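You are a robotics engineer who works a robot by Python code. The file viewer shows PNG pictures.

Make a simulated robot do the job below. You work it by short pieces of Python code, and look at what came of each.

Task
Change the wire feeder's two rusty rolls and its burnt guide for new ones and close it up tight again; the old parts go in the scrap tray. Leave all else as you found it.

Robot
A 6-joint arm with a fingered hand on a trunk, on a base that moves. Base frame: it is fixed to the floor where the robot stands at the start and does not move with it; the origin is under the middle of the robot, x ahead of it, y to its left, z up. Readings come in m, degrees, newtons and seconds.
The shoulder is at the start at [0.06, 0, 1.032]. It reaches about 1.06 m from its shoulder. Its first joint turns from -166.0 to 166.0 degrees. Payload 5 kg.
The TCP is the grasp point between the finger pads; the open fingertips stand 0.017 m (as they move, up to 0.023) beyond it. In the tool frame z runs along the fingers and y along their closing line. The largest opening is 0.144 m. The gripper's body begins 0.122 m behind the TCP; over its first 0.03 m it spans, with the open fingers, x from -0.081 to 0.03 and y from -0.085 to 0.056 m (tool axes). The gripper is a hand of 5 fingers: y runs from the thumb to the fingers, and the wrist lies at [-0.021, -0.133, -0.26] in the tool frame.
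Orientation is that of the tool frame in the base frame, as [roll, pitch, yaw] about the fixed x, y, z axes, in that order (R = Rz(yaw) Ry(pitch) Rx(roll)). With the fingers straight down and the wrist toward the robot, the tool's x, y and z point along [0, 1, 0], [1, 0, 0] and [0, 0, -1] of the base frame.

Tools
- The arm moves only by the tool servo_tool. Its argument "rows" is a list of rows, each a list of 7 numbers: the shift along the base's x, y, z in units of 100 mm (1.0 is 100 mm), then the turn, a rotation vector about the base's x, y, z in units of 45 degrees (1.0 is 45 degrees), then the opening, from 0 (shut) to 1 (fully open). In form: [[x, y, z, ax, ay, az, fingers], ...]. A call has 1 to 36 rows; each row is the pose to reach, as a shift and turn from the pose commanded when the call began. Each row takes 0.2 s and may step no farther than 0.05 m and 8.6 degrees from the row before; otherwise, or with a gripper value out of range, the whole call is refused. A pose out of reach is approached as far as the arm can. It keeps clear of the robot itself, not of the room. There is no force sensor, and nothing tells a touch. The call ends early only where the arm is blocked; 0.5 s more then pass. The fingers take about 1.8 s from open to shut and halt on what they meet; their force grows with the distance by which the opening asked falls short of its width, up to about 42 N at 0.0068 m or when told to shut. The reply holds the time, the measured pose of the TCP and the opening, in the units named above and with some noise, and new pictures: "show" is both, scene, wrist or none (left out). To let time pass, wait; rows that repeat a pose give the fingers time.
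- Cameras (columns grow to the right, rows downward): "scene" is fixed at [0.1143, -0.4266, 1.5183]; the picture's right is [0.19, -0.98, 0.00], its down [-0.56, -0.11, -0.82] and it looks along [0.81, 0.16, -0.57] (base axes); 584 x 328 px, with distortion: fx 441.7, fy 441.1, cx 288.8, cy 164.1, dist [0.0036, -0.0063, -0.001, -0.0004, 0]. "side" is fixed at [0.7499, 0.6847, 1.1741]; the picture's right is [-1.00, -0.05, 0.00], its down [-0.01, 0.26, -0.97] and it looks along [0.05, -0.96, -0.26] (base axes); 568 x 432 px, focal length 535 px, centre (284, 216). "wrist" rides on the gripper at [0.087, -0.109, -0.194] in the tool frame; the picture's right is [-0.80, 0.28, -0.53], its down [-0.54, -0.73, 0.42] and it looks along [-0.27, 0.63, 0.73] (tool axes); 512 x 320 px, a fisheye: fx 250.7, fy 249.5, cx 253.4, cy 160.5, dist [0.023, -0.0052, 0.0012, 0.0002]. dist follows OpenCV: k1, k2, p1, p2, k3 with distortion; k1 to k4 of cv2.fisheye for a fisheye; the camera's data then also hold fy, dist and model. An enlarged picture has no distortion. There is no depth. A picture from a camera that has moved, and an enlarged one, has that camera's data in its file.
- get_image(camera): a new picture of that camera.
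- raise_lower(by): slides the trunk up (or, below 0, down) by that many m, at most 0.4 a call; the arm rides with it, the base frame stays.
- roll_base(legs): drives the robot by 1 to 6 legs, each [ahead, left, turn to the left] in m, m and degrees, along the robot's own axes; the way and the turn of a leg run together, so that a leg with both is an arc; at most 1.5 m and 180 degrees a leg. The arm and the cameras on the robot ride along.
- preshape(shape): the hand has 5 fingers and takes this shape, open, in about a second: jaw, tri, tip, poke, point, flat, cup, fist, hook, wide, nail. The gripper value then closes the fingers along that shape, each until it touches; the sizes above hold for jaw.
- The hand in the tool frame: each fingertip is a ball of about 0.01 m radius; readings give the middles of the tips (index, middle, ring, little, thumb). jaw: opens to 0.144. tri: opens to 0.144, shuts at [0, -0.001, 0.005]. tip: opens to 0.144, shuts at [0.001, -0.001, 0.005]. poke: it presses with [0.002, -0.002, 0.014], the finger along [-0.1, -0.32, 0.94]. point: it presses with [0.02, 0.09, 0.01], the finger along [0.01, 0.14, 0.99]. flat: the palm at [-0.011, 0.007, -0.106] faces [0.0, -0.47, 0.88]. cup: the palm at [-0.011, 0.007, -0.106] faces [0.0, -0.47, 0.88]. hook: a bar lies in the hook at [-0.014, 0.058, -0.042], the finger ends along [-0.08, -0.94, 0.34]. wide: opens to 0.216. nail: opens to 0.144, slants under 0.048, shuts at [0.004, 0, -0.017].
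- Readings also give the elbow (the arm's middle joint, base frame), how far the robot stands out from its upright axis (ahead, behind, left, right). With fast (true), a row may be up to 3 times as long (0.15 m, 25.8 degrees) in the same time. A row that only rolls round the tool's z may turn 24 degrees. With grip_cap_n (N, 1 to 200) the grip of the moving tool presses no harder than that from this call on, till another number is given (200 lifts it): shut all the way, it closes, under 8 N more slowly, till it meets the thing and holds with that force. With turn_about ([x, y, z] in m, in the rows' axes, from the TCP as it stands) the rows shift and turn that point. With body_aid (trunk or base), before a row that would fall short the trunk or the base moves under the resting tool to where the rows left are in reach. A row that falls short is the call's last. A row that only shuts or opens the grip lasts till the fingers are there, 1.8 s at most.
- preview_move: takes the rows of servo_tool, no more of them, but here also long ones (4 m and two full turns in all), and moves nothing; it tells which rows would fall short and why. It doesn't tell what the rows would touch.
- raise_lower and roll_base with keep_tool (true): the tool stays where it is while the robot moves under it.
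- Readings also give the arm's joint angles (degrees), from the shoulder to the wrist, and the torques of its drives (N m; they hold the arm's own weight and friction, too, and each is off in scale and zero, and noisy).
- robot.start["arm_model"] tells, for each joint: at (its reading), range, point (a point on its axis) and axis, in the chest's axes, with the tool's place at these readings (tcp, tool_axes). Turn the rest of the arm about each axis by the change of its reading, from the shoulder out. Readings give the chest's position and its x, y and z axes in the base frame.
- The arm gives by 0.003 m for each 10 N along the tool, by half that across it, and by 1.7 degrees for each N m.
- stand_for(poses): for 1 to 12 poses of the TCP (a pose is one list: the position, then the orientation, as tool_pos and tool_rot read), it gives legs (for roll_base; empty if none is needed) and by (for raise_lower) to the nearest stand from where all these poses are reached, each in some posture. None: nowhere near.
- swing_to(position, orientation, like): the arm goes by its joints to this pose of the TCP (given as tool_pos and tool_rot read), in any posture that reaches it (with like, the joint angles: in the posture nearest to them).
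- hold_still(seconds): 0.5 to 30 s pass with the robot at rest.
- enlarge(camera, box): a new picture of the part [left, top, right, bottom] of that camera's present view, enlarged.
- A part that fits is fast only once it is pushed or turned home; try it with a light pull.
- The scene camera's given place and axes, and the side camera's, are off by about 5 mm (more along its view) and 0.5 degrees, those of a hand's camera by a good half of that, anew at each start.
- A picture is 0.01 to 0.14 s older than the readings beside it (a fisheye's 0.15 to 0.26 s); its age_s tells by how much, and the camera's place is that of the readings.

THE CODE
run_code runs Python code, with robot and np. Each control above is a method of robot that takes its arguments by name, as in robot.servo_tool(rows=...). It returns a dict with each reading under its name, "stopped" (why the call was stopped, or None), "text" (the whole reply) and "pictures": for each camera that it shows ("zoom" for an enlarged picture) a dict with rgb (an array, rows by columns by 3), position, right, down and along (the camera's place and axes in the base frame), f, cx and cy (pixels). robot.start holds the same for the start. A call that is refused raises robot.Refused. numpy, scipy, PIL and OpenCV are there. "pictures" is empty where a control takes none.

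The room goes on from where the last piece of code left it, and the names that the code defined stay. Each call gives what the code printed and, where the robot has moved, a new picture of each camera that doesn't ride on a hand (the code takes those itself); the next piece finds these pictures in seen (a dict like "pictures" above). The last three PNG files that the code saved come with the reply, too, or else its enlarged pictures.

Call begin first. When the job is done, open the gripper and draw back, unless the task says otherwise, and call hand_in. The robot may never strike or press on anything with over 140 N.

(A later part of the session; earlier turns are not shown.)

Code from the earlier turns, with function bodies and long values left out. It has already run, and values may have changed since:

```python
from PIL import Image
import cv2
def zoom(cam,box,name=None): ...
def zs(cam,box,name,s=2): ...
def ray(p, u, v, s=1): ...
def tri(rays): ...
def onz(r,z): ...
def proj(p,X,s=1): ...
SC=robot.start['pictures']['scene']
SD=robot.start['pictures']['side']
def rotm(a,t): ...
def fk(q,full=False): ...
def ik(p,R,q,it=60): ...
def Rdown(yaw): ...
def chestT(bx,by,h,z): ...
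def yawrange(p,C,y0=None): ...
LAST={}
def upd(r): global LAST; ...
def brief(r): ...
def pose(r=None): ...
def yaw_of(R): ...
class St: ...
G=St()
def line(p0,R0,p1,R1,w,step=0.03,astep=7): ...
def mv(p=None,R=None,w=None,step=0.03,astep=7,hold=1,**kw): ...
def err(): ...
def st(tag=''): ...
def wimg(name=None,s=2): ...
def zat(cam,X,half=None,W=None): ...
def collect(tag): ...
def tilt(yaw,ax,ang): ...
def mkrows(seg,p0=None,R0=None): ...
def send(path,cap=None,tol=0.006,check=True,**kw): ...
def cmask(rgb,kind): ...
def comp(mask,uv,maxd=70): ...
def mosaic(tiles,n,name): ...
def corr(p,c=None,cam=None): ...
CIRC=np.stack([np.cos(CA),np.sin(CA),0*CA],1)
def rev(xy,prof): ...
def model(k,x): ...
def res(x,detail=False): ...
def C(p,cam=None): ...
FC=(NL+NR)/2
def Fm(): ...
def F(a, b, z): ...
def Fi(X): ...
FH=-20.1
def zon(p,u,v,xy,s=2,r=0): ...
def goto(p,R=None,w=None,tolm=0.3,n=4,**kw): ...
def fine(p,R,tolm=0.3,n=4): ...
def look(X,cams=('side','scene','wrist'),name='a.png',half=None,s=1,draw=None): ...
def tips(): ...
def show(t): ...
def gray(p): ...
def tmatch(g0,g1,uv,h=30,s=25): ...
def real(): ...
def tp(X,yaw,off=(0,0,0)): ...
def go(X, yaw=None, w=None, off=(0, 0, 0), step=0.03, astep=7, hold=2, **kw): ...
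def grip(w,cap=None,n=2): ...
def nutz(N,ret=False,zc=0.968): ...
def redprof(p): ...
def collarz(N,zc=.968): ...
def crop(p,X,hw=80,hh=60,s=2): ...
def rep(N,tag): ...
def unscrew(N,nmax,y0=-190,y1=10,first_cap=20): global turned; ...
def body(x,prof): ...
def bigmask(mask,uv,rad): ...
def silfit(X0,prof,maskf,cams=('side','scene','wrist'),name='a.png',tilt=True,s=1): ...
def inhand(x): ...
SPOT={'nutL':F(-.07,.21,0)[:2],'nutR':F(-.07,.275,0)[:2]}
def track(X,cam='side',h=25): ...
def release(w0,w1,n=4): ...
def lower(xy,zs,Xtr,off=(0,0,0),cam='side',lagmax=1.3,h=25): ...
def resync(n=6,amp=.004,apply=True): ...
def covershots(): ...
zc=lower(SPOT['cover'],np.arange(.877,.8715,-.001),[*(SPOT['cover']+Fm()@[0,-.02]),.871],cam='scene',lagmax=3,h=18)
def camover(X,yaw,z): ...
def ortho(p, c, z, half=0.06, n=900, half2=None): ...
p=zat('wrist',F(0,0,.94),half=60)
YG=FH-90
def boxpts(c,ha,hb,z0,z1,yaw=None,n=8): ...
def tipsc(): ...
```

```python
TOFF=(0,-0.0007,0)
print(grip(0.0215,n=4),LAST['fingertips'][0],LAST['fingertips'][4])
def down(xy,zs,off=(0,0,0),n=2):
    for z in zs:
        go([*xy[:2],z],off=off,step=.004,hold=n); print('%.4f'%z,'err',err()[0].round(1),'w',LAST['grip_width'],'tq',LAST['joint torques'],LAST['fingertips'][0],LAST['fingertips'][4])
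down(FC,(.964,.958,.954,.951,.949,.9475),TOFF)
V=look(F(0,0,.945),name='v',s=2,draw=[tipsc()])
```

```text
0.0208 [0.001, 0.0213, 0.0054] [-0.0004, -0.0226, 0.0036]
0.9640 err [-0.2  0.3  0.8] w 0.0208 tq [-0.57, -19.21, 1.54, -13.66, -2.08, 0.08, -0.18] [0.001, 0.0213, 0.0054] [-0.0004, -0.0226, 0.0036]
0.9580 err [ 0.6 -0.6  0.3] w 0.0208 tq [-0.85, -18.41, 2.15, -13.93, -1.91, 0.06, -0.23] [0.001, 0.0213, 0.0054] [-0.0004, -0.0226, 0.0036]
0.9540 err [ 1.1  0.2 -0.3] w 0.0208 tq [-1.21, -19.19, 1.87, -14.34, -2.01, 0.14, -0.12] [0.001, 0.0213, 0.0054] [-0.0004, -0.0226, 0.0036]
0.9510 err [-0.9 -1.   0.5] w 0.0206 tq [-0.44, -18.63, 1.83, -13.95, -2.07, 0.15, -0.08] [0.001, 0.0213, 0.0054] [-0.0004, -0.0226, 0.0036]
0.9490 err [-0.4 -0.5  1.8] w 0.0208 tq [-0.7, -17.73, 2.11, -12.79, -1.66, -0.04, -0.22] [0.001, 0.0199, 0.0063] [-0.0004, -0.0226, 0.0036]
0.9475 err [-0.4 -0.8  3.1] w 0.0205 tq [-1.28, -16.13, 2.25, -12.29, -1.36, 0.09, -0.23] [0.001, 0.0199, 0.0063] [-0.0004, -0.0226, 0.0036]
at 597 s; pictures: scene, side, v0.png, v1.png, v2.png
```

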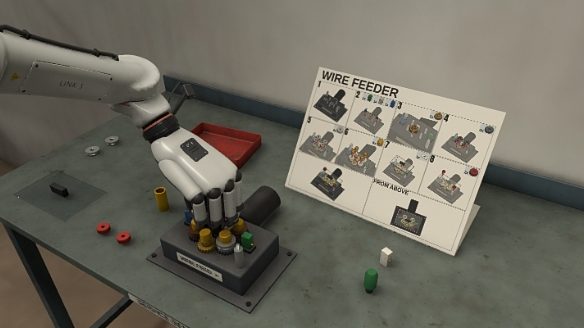

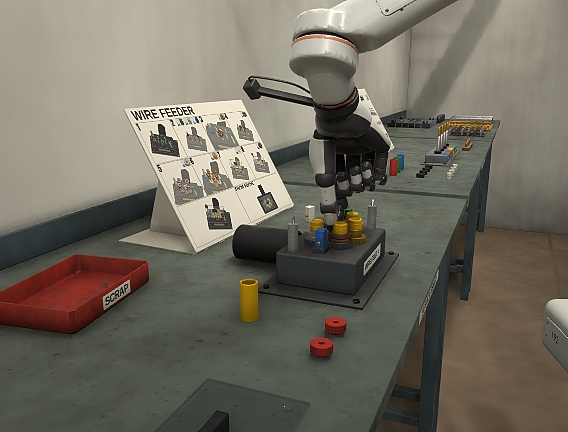

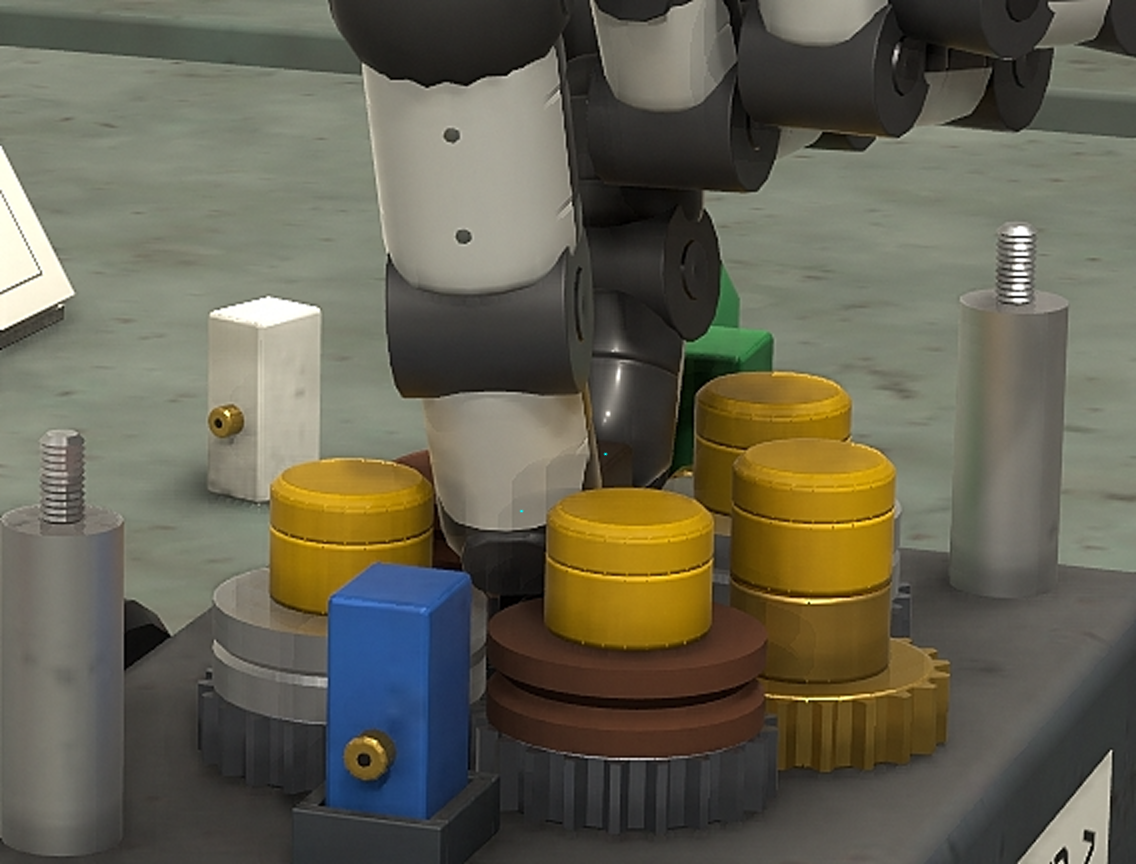

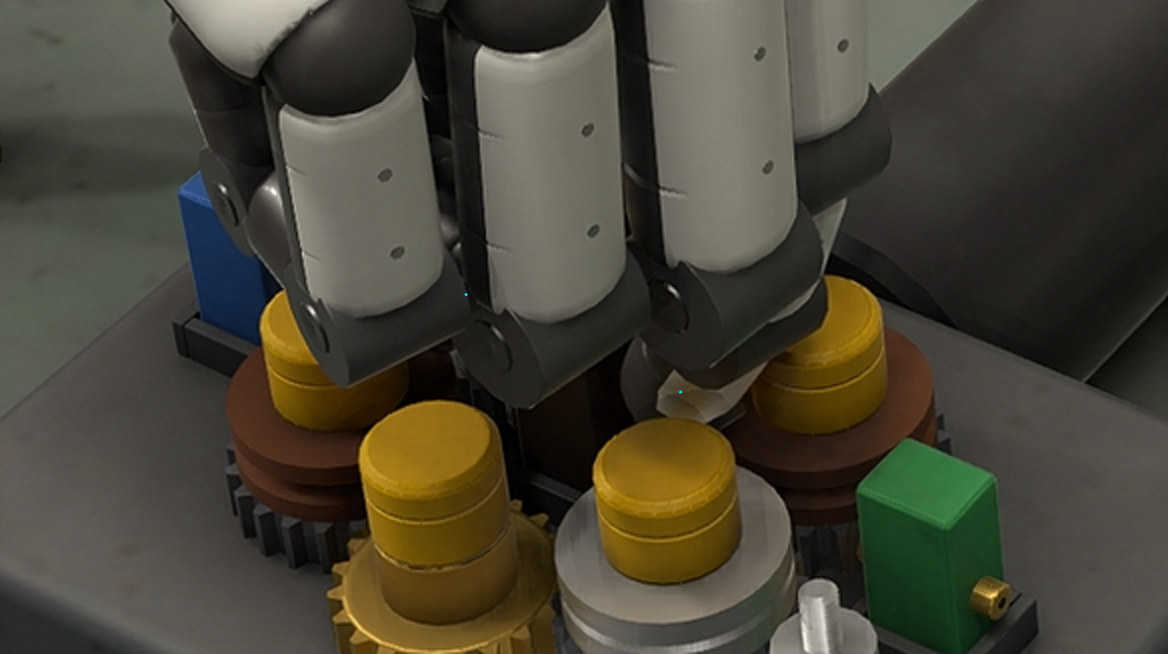

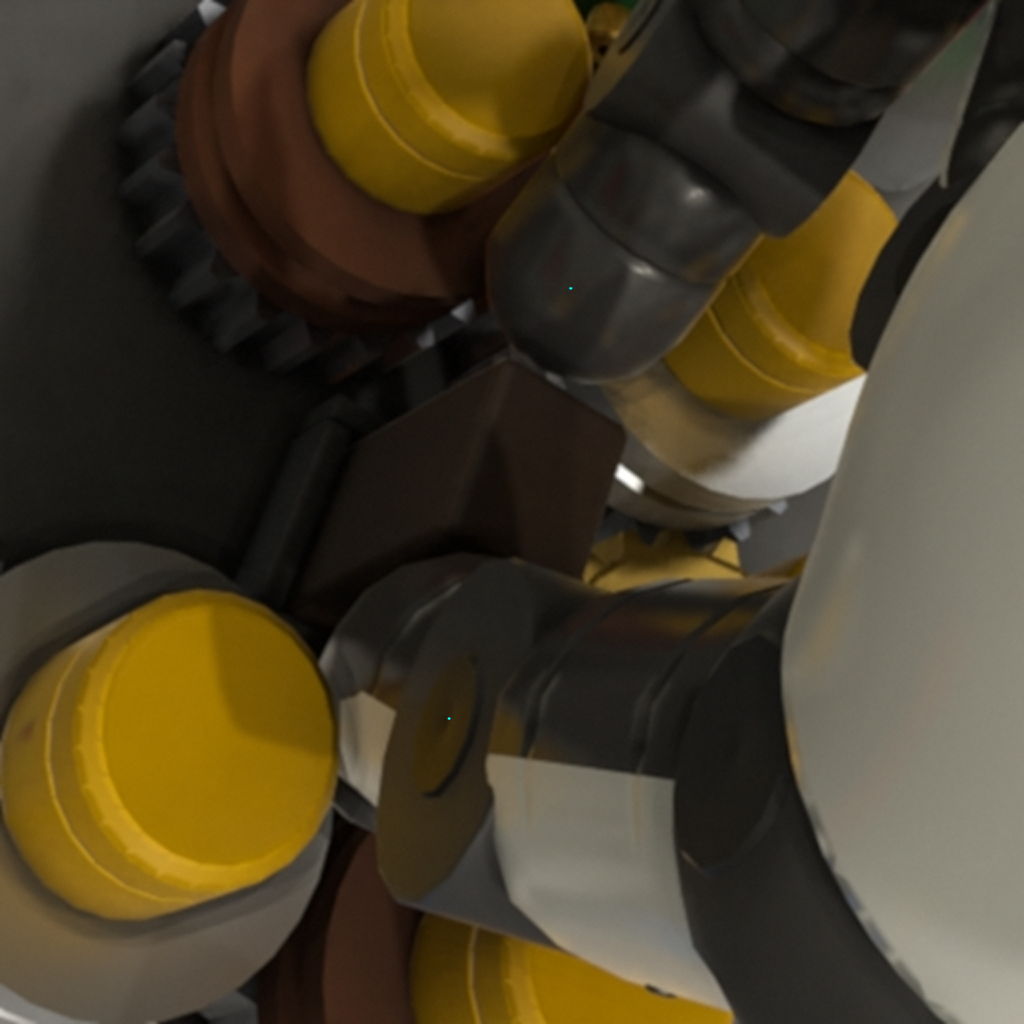

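```python
print(grip(0.0,cap=4,n=3),err()[0],LAST['joint torques'],LAST['fingertips'][0],LAST['fingertips'][4])
down(FC,(.9472,.9465),TOFF)
print(grip(0.0,cap=18,n=4),err()[0],LAST['joint torques'],LAST['fingertips'][0],LAST['fingertips'][4])
V=look(F(0,0,.945),name='v',s=2,cams=('side','wrist'))
```

```text
0.0145 [-0.9594 -0.5926  1.    ] [-1.03, -17.89, 1.74, -12.97, -1.48, 0.02, -0.18] [0.0015, 0.0171, 0.0062] [-0.0003, -0.0184, 0.0039]
0.9472 err [-1.  -0.6  1.3] w 0.0145 tq [-0.97, -17.37, 1.55, -13.28, -1.69, 0.13, -0.24] [0.0015, 0.0171, 0.0062] [-0.0003, -0.0184, 0.0039]
0.9465 err [-1.  -0.5  1.6] w 0.0145 tq [-0.29, -16.8, 2.01, -12.57, -1.54, -0.08, -0.2] [0.0015, 0.0171, 0.0062] [-0.0003, -0.0184, 0.0039]
0.0151 [ 0.1406 -0.9926  1.2   ] [-0.7, -17.14, 2.07, -13.02, -1.75, 0.15, -0.23] [0.0007, 0.0156, 0.0048] [0.0009, -0.0165, 0.0038]
at 601 s; pictures: scene, side, v0.png, v1.png
```

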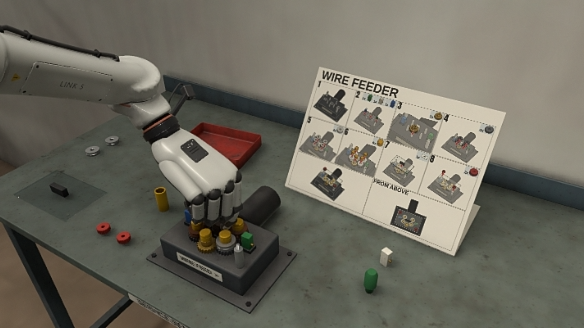

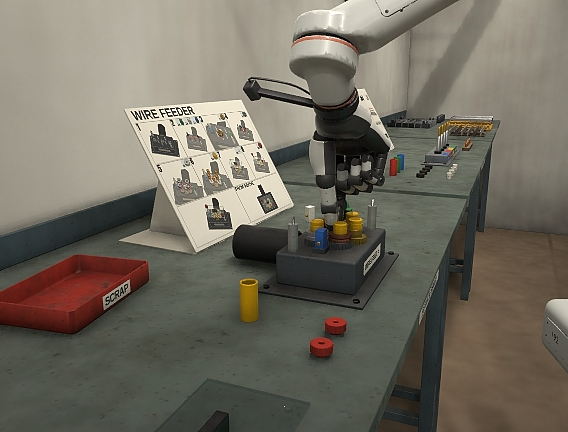

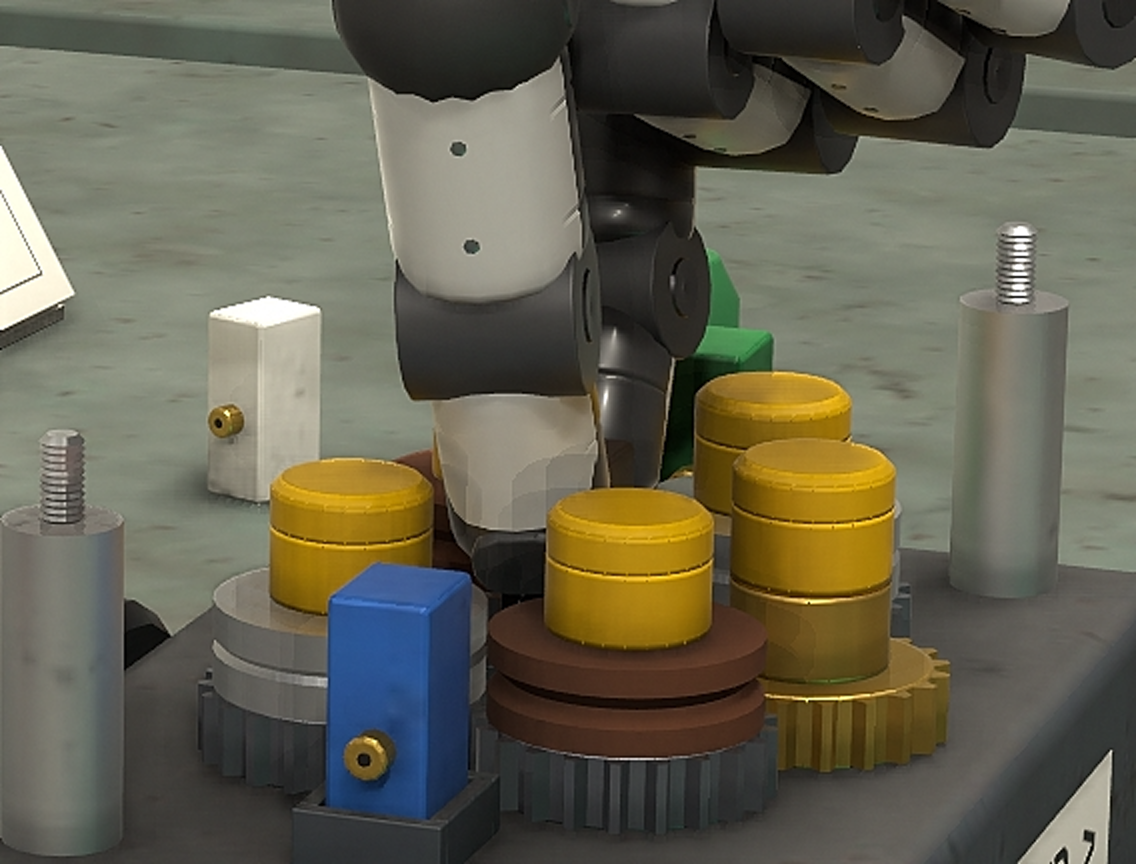

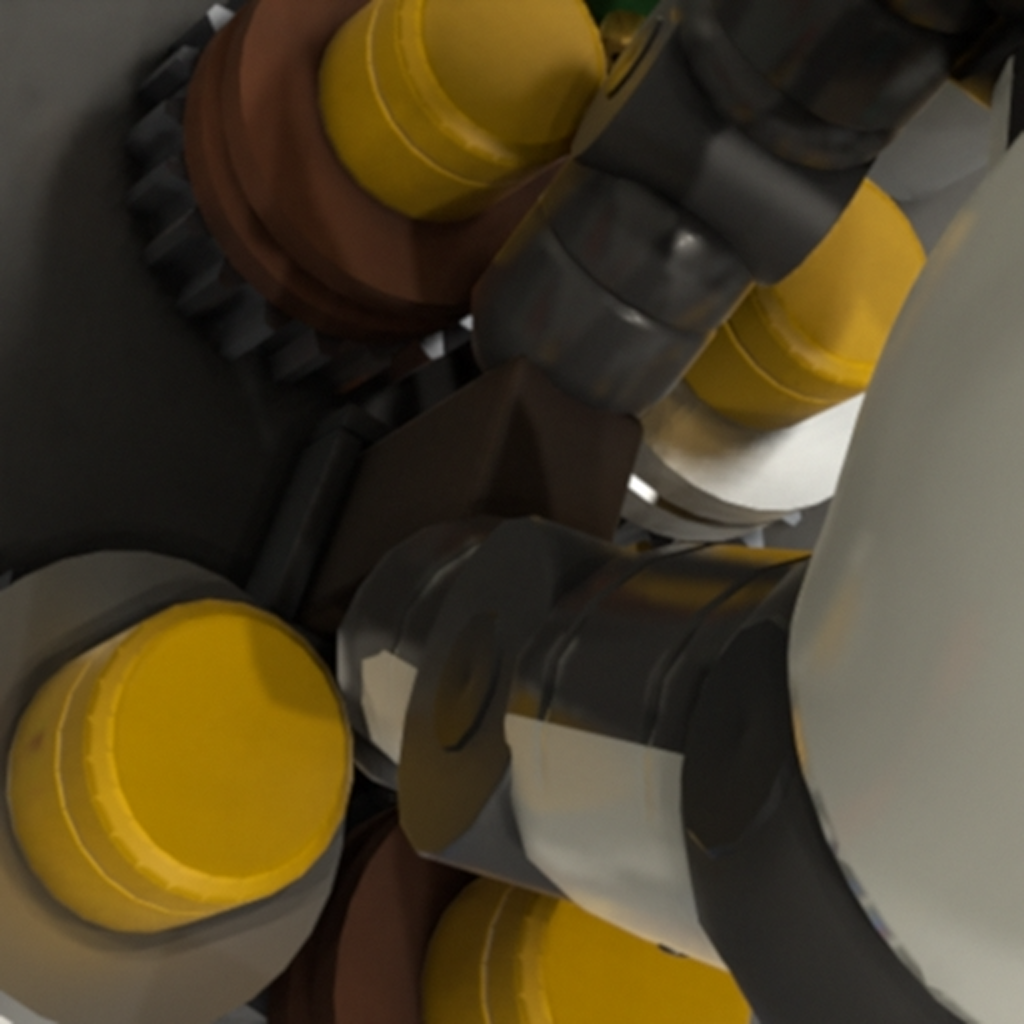

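```python
down(FC,(.949,.951,.953,.955,.958,.962),TOFF)
V=look(F(0,0,.95),name='v',s=2,cams=('scene','wrist'))
```

```text
0.9490 err [ 0.2  1.  -0.8] w 0.015 tq [-1.35, -18.96, 2.36, -13.3, -1.8, 0.12, -0.25] [0.0007, 0.0156, 0.0048] [0.0009, -0.0165, 0.0038]
0.9510 err [ 0.8  1.2 -0.1] w 0.015 tq [-1.02, -18.66, 2.42, -14.56, -1.86, 0.0, -0.2] [0.0007, 0.0156, 0.0048] [0.0009, -0.0165, 0.0038]
0.9530 err [-1.1  0.6  0.2] w 0.015 tq [-1.39, -18.72, 1.91, -13.15, -1.7, 0.12, -0.22] [0.0007, 0.0156, 0.0048] [0.0009, -0.0165, 0.0038]
0.9550 err [0.5 0.3 0.5] w 0.015 tq [-0.78, -18.1, 1.5, -13.97, -2.05, 0.07, -0.13] [0.0007, 0.0156, 0.0048] [0.0009, -0.0165, 0.0038]
0.9580 err [-0.5  0.7 -0.9] w 0.015 tq [-1.66, -18.16, 1.76, -14.45, -2.03, 0.2, -0.15] [0.0007, 0.0156, 0.0048] [0.0009, -0.0165, 0.0038]
0.9620 err [0.8 0.  0.3] w 0.015 tq [-0.94, -18.53, 1.64, -14.03, -2.09, 0.14, -0.09] [0.0007, 0.0156, 0.0048] [0.0009, -0.0165, 0.0038]
at 605 s; pictures: scene, side, v0.png, v1.png
```

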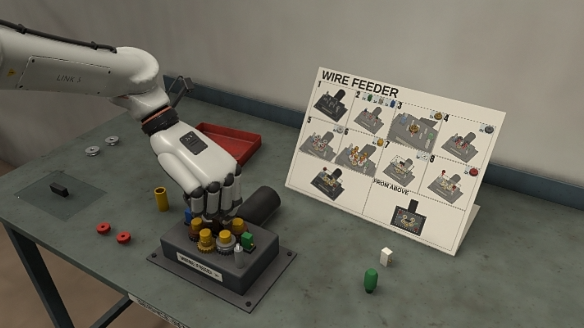

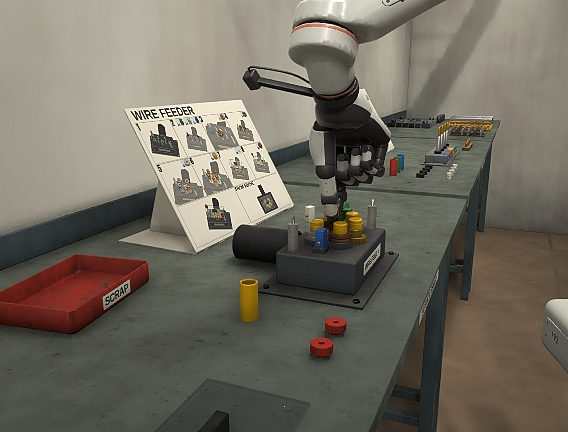

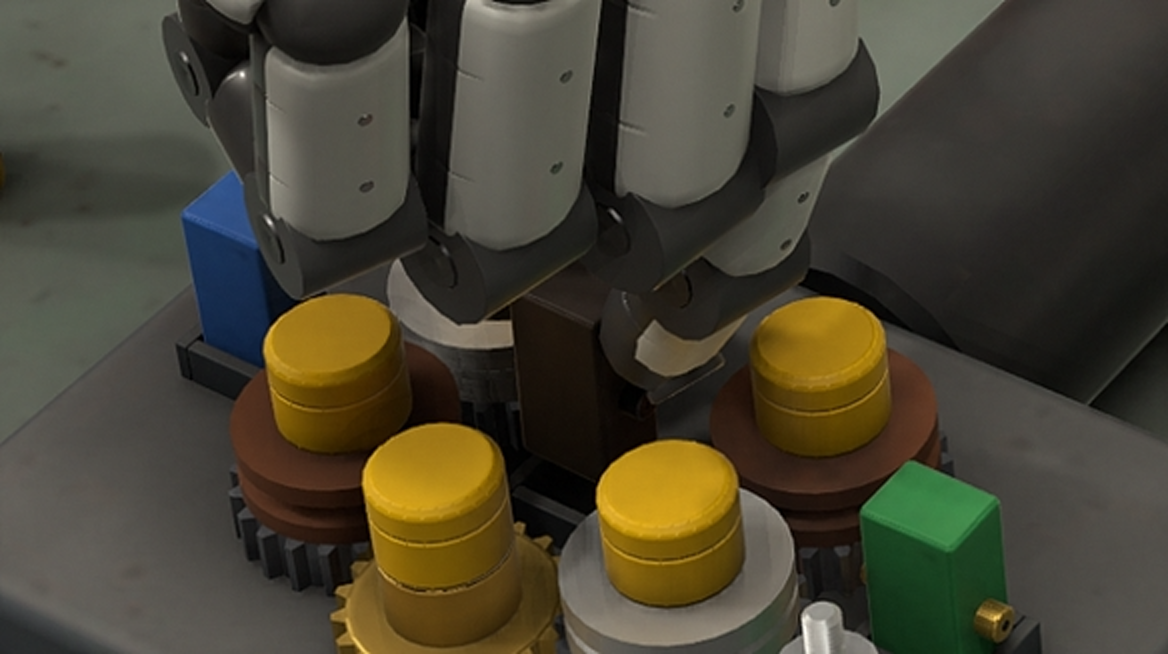

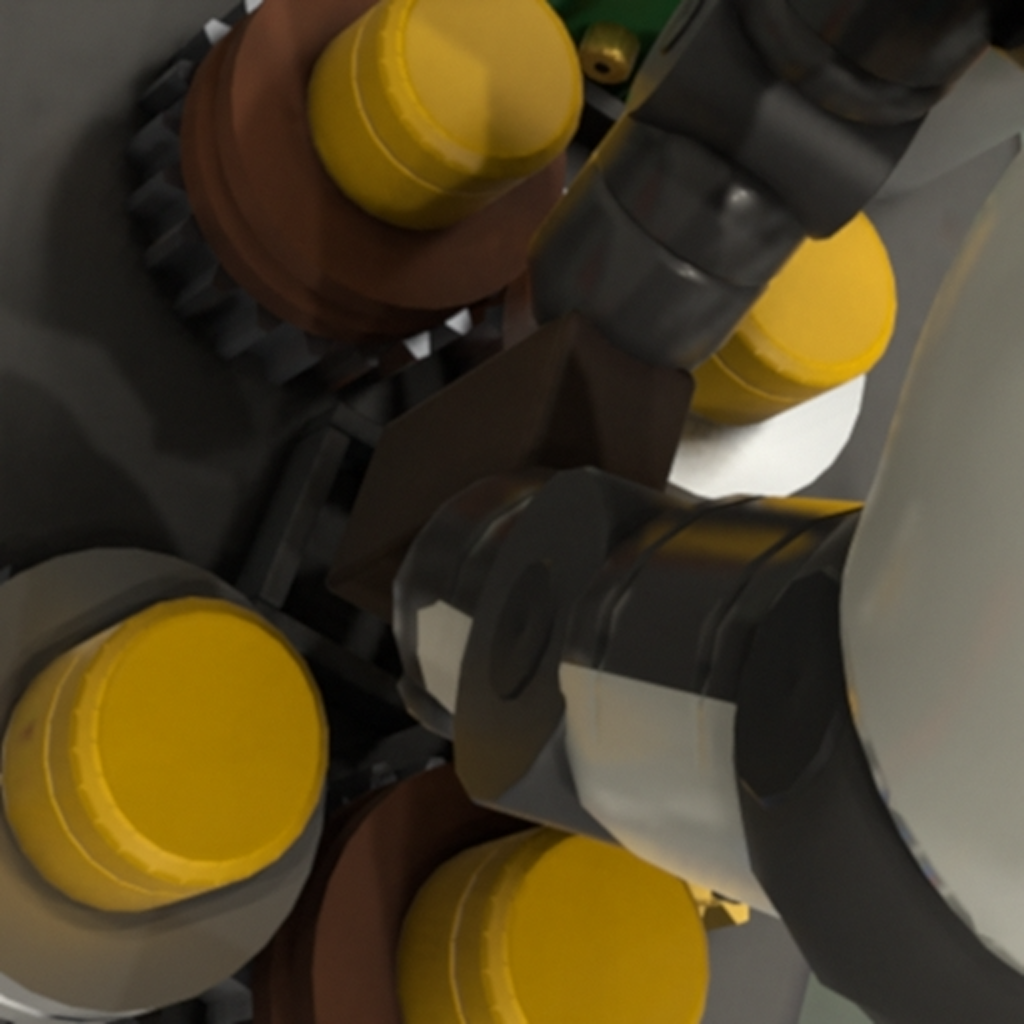

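```python
go(F(0,0,1.0),off=TOFF,step=.01); go(F(0,0,1.05),off=TOFF); upd(robot.hold_still(seconds=.5))
def tool2(v): return G.p+G.R@np.array(v,float)
def handshot(name=None,s=2,c=(0,0,.012),half=None):
    pm,Rm=pose(); p=zat('wrist',pm+Rm@np.array(c),half=half)
    if name: Image.fromarray(p['rgb']).resize((512*s,512*s),Image.BICUBIC).save(name)
    return p
OLDG=handshot('a.png')
SCc=C(SC,'scene'); SDc=C(SD,'side')
go(F(.15,.2,1.05),-20,hold=1); upd(robot.hold_still(seconds=.5))
Pt=C(zat('scene',F(.3,.25,.87),half=55)); Image.fromarray(cv2.resize(Pt['rgb'],None,fx=2,fy=2)).save('b.png')
Pw=C(zat('wrist',F(.3,.25,.87),half=90)); Image.fromarray(ortho(Pw,(.3,.25),.885,.15,900,.1)).save('c.png')
```

```text
at 612 s; pictures: scene, side, a.png, b.png, c.png
```

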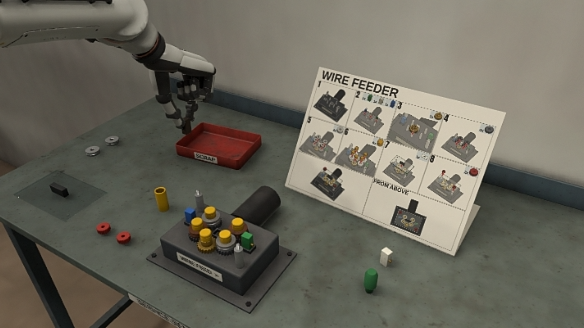

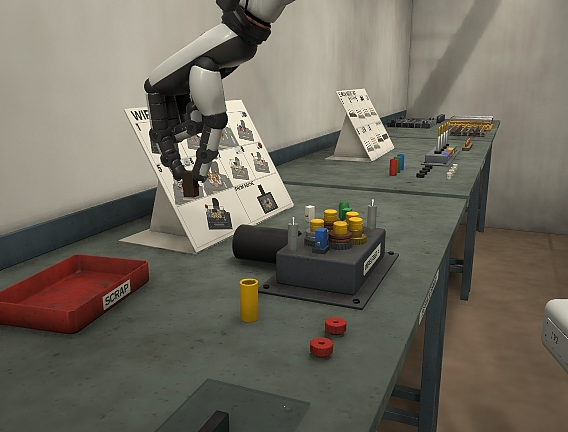

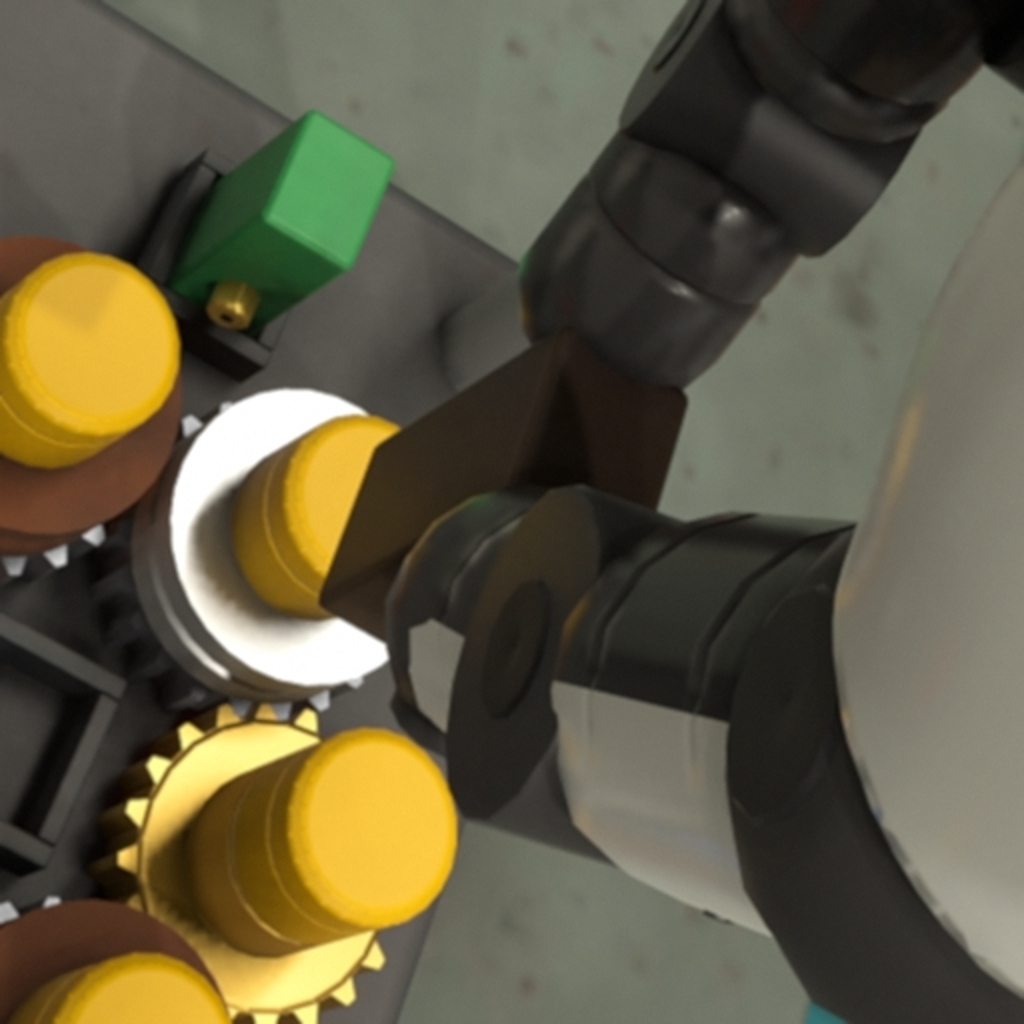

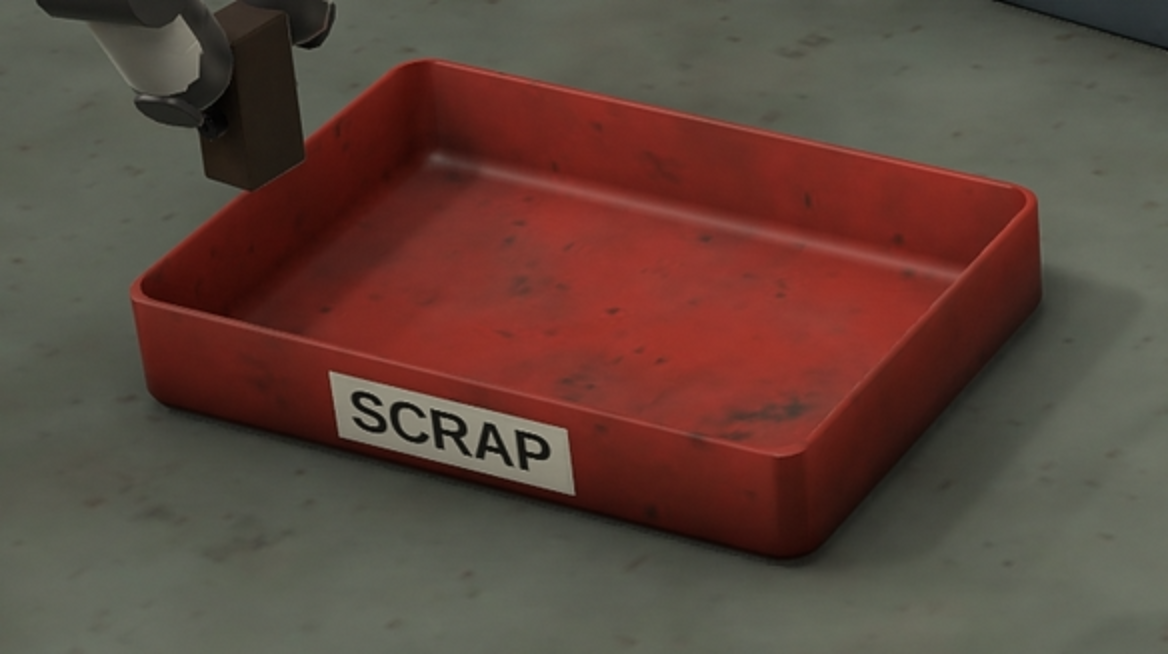

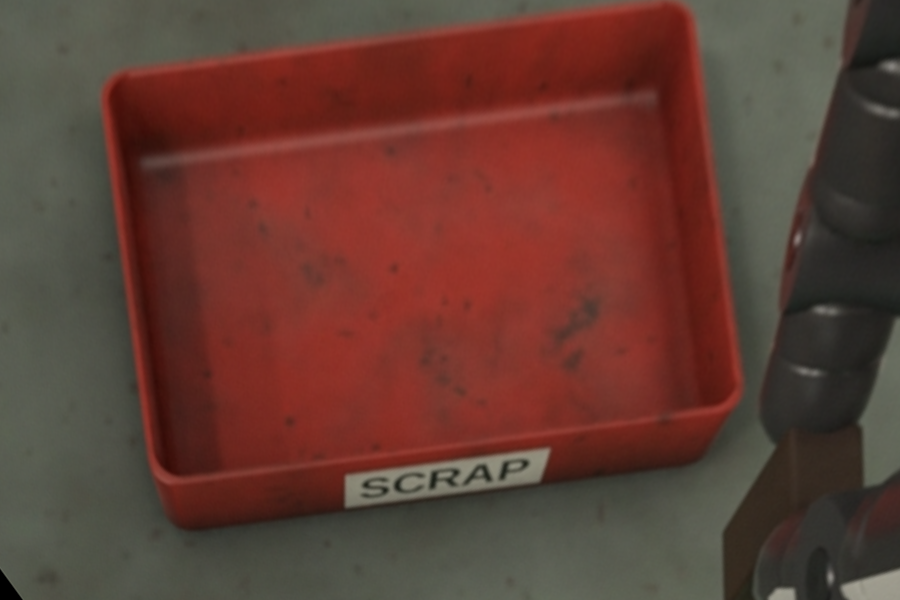

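```python
TG=F(.312,.32,0)[:2]
go([*TG,1.0],-20,hold=0); go([*TG,.91],step=.02); st()
down(TG,(.898,.895,.893,.891,.890,.889))
V=look([*TG,.875],name='a.png')
```

```text
t 615.7 pos [1.1149 0.0242 0.9092] yaw -20.0 w 0.0124 err [-0.3  1.4 -0.8] [-0.15  0.16 -0.  ] q [-1.2, 49.4, 0.0, 54.5, -31.8, 49.5, 18.1]
0.8980 err [-0.1 -0.6 -1. ] w 0.0124 tq [-1.04, -36.11, 2.02, -16.83, -0.63, -1.76, -0.2] [0.0003, 0.0174, 0.0059] [0.0009, -0.0164, 0.004]
0.8950 err [-1.1  0.2 -0.7] w 0.0124 tq [-0.89, -36.15, 1.59, -17.19, -0.63, -1.91, -0.17] [0.0003, 0.0174, 0.0059] [0.0009, -0.0164, 0.004]
0.8930 err [-0.8  0.1  0.3] w 0.0115 tq [-1.26, -34.81, 1.65, -17.76, -0.74, -1.9, -0.12] [0.0003, 0.0174, 0.0059] [0.0009, -0.0164, 0.004]
0.8910 err [-0.9 -0.3  2. ] w 0.0114 tq [-0.27, -33.01, 2.18, -16.0, -0.76, -1.43, -0.23] [0.0003, 0.0174, 0.0059] [0.0009, -0.0164, 0.004]
0.8900 err [-1.1 -0.1  2.9] w 0.0114 tq [-0.49, -31.79, 2.05, -14.99, -0.67, -1.28, -0.3] [0.0011, 0.0151, 0.006] [0.0009, -0.0164, 0.004]
0.8890 err [-0.6 -0.   3.8] w 0.0114 tq [-1.1, -30.39, 1.26, -14.46, -0.44, -1.27, -0.28] [0.0011, 0.0151, 0.006] [0.0009, -0.0164, 0.004]
at 620 s; pictures: scene, side, a.png
```

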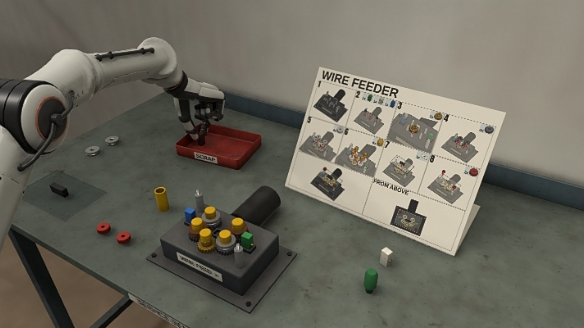

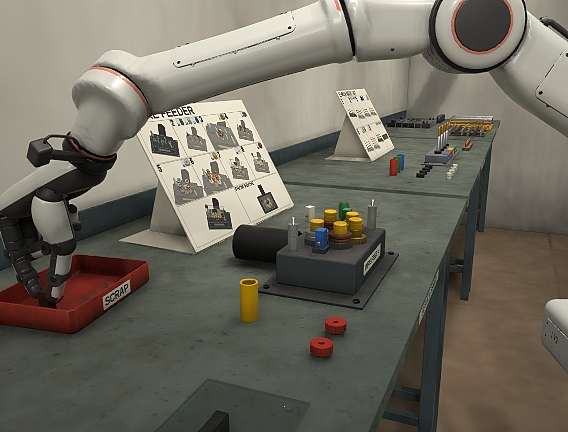

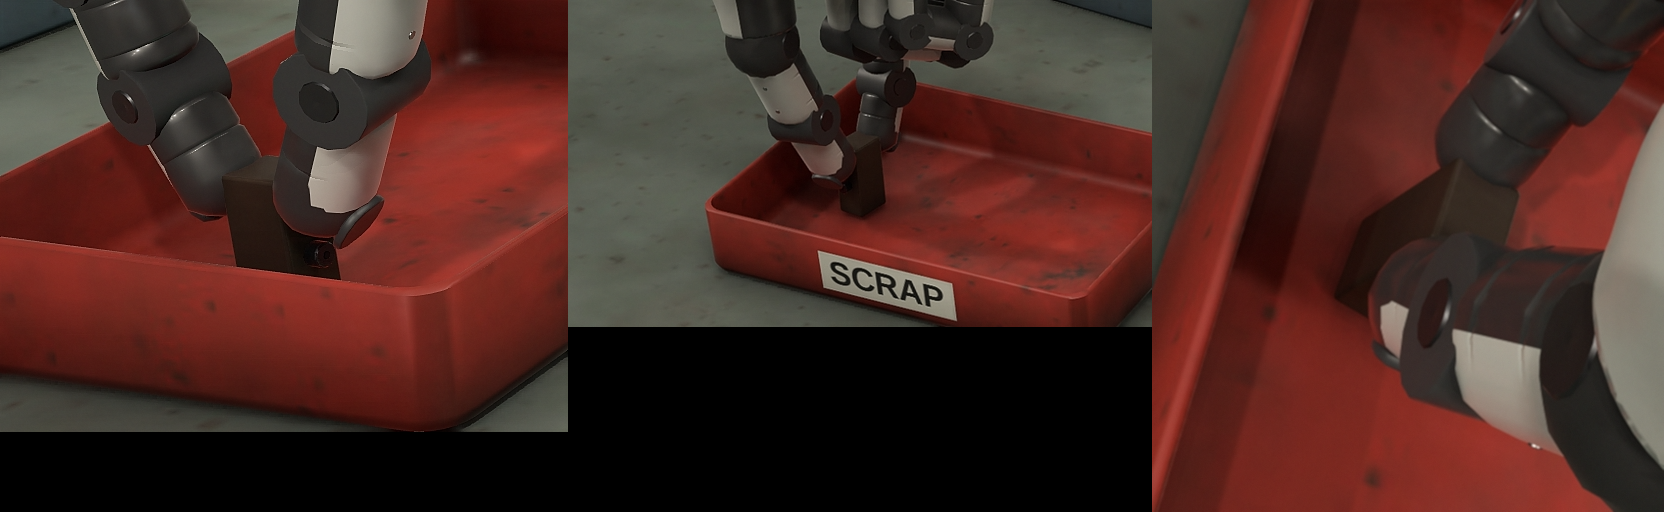

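```python
go([*TG,.893]); print(release(.013,.03)); go([*TG,.93],step=.008,hold=0); go([*TG,1.02],hold=0)
PFL=F(-.0194,.034,0)[:2]; PBR=F(.0194,-.034,0)[:2]
YR=FH-60
go([*PFL,1.02],YR,0.030); resync(6,.003)
go([*PFL,.975],off=TOFF); down(PFL,(.96,.953,.949),TOFF)
V=look([*PFL,.945],name='a.png',draw=[CIRC[::3]*.011+[*PFL,.9485],tipsc()])
```

```text
0.0302
resync mean [-0.78  0.44  1.2 ] sd [0.47 0.73 0.45] rot [ 0.19  0.15 -0.1 ]
0.9600 err [ 0.   0.2 -0.9] w 0.0304 tq [-1.17, -14.83, 2.01, -15.57, -1.97, -0.24, -0.26] [-0.0004, 0.0232, 0.0045] [-0.0005, -0.0253, 0.004]
0.9530 err [ 0.1 -1.3 -1.3] w 0.0304 tq [-1.48, -14.73, 1.5, -14.68, -1.83, -0.17, -0.2] [-0.0004, 0.0232, 0.0045] [-0.0005, -0.0253, 0.004]
0.9490 err [ 0.7 -1.4 -1.2] w 0.0304 tq [-1.28, -14.59, 1.96, -15.13, -1.77, -0.29, -0.2] [-0.0004, 0.0232, 0.0045] [-0.0005, -0.0253, 0.004]
at 639 s; pictures: scene, side, a.png
```

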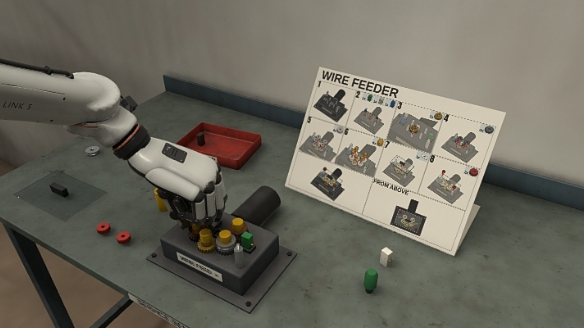

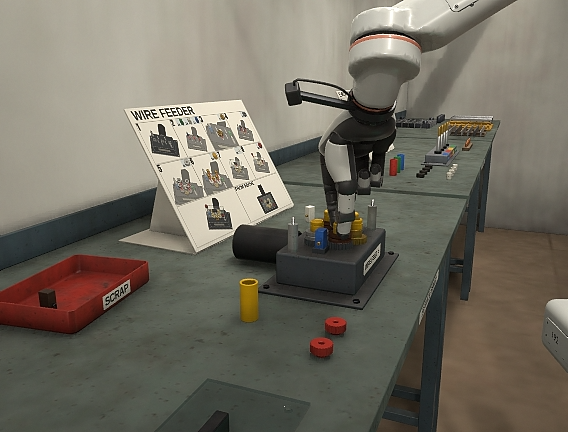

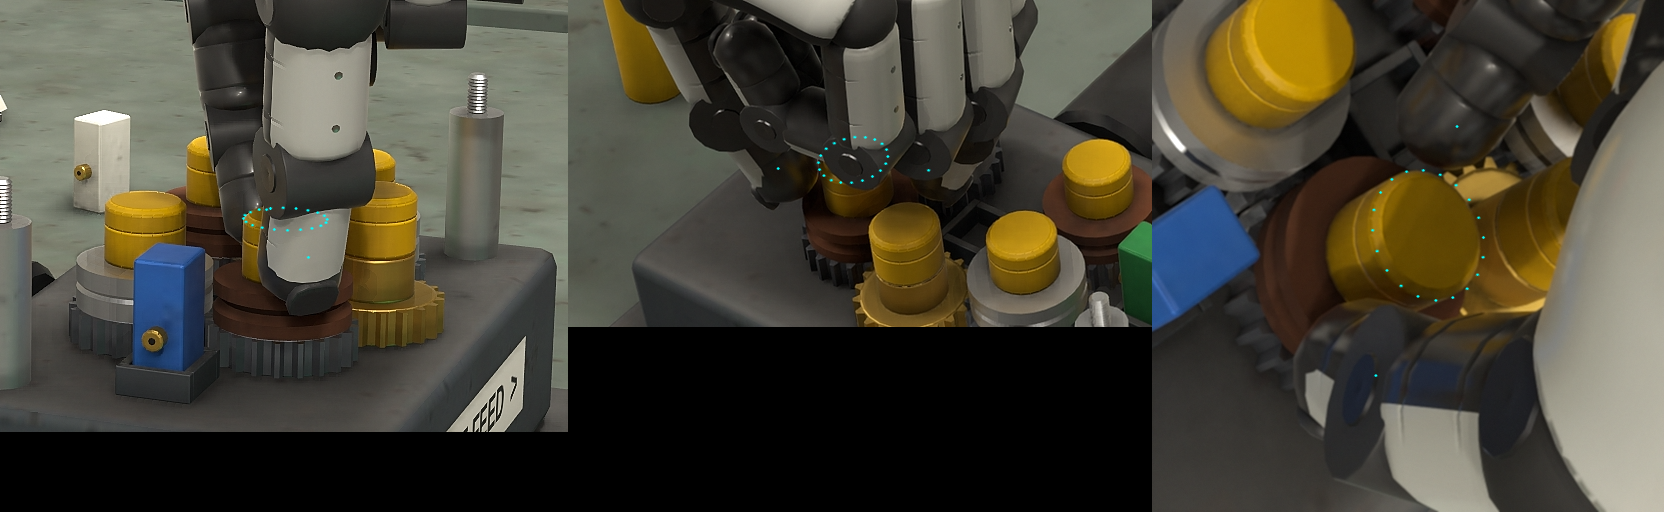

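```python
down(PFL,(.9497,),TOFF)
print(grip(0,cap=20,n=3),LAST['fingertips'][0],LAST['fingertips'][4],LAST['joint torques'])
tiles=[]
for z in (.951,.9525,.954,.956,.958):
    down(PFL,(z,),TOFF); tiles.append(crop(C(zat('side',[*PFL,.945])),[*PFL,.942],80,80))
mosaic(tiles,5,'a.png'); handshot('b.png',1)
```

```text
0.9497 err [ 1.  -2.9 -1.4] w 0.0304 tq [-1.24, -14.82, 1.8, -15.12, -1.86, -0.08, -0.18] [-0.0004, 0.0232, 0.0045] [-0.0005, -0.0253, 0.004]
0.0182 [0.0012, 0.0152, 0.005] [0.0001, -0.0215, 0.0037] [-1.61, -14.39, 2.29, -14.09, -1.81, -0.19, -0.17]
0.9510 err [ 1.5 -3.  -2.2] w 0.0179 tq [-0.83, -15.89, 2.08, -15.51, -2.23, -0.5, -0.1] [0.0012, 0.0152, 0.005] [0.0001, -0.0215, 0.0037]
0.9525 err [ 0.5 -1.4 -3. ] w 0.0178 tq [-1.94, -16.5, 1.95, -17.43, -2.02, -0.09, -0.08] [0.0012, 0.0152, 0.005] [-0.0004, -0.0214, 0.0037]
0.9540 err [ 0.6 -1.6 -0.6] w 0.0179 tq [-1.18, -14.22, 1.88, -15.2, -1.73, -0.3, -0.26] [0.0012, 0.0152, 0.005] [-0.0007, -0.0216, 0.0036]
0.9560 err [ 1.1 -0.8 -1.1] w 0.0178 tq [-1.95, -14.64, 1.76, -14.68, -1.46, -0.06, -0.27] [0.0012, 0.0152, 0.005] [-0.0007, -0.0216, 0.0036]
0.9580 err [ 1.5 -0.3 -0.3] w 0.0177 tq [-1.21, -13.68, 2.05, -15.58, -1.9, -0.15, -0.18] [0.0012, 0.0152, 0.005] [-0.0007, -0.0216, 0.0036]
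at 645 s; pictures: scene, side, a.png, b.png
```

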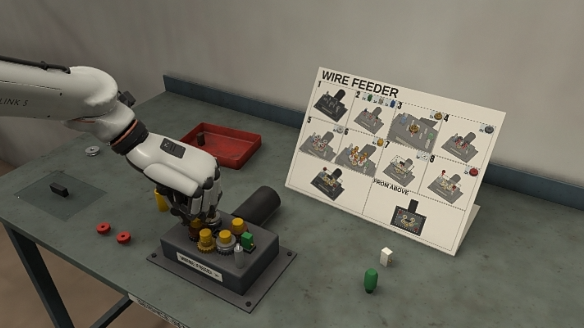

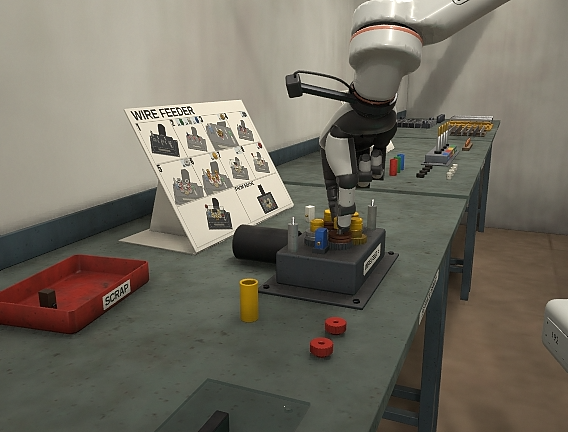

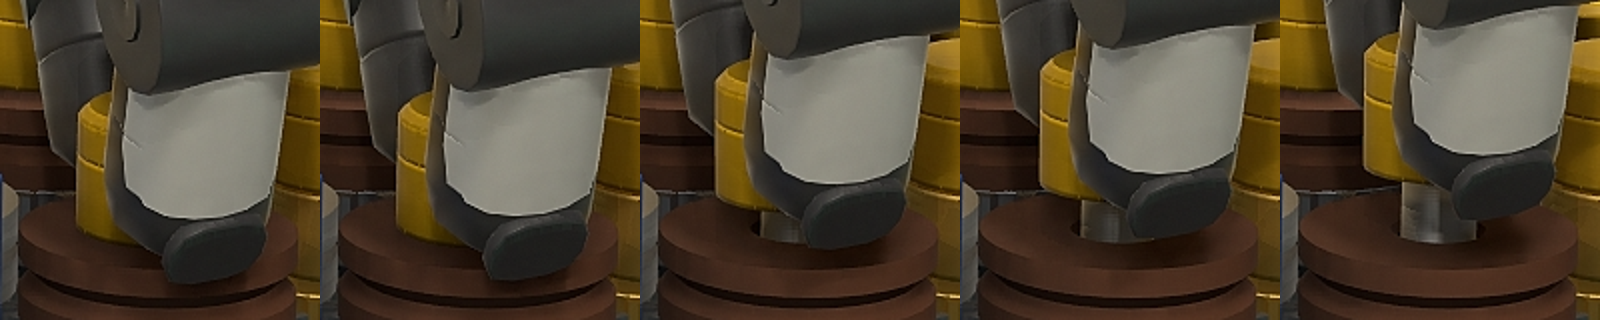

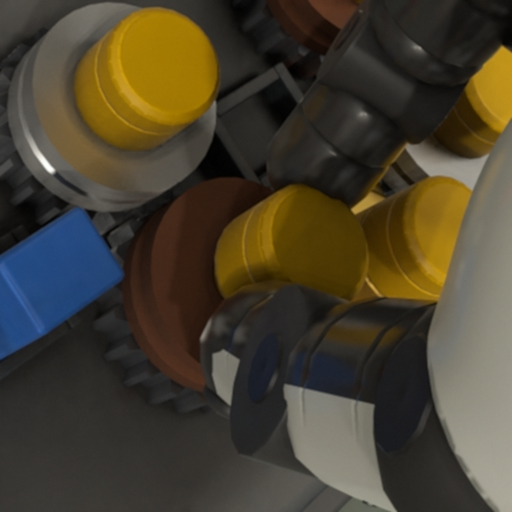

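```python
go([*PFL,.98],off=TOFF,step=.004); go([*PFL,1.03],off=TOFF,hold=0)
SPOT['cap1']=F(.075,.325,0)[:2]; SPOT['cap2']=F(0.0,.325,0)[:2]
go([*SPOT['cap1'],1.0],-20,hold=0); go([*SPOT['cap1'],.89]); go([*SPOT['cap1'],.874],step=.005); st()
CAPP=[(.0095,0),(.011,-.0013),(.011,-.0152),(.0103,-.016)]
x=silfit([*SPOT['cap1'],.874],CAPP,lambda im:cmask(im,'yellow'),cams=('side','scene')); print(x[:3],np.degrees(x[3:]),inhand(x))
V=look([*PFL,.935],name='v',s=2,cams=('side','scene'))
```

```text
t 653.7 pos [0.8951 0.1075 0.8732] yaw -19.9 w 0.0159 err [ 0.8 -1.5 -0.8] [-0.03 -0.09  0.1 ] q [-11.4, 17.8, 0.0, 110.4, -53.0, 30.1, 60.7]
[0.8939 0.1063 0.8734] [-0.7315 -0.2621] [-0.0027  0.0005  0.0006]
at 654 s; pictures: scene, side, a.png, v0.png, v1.png
```

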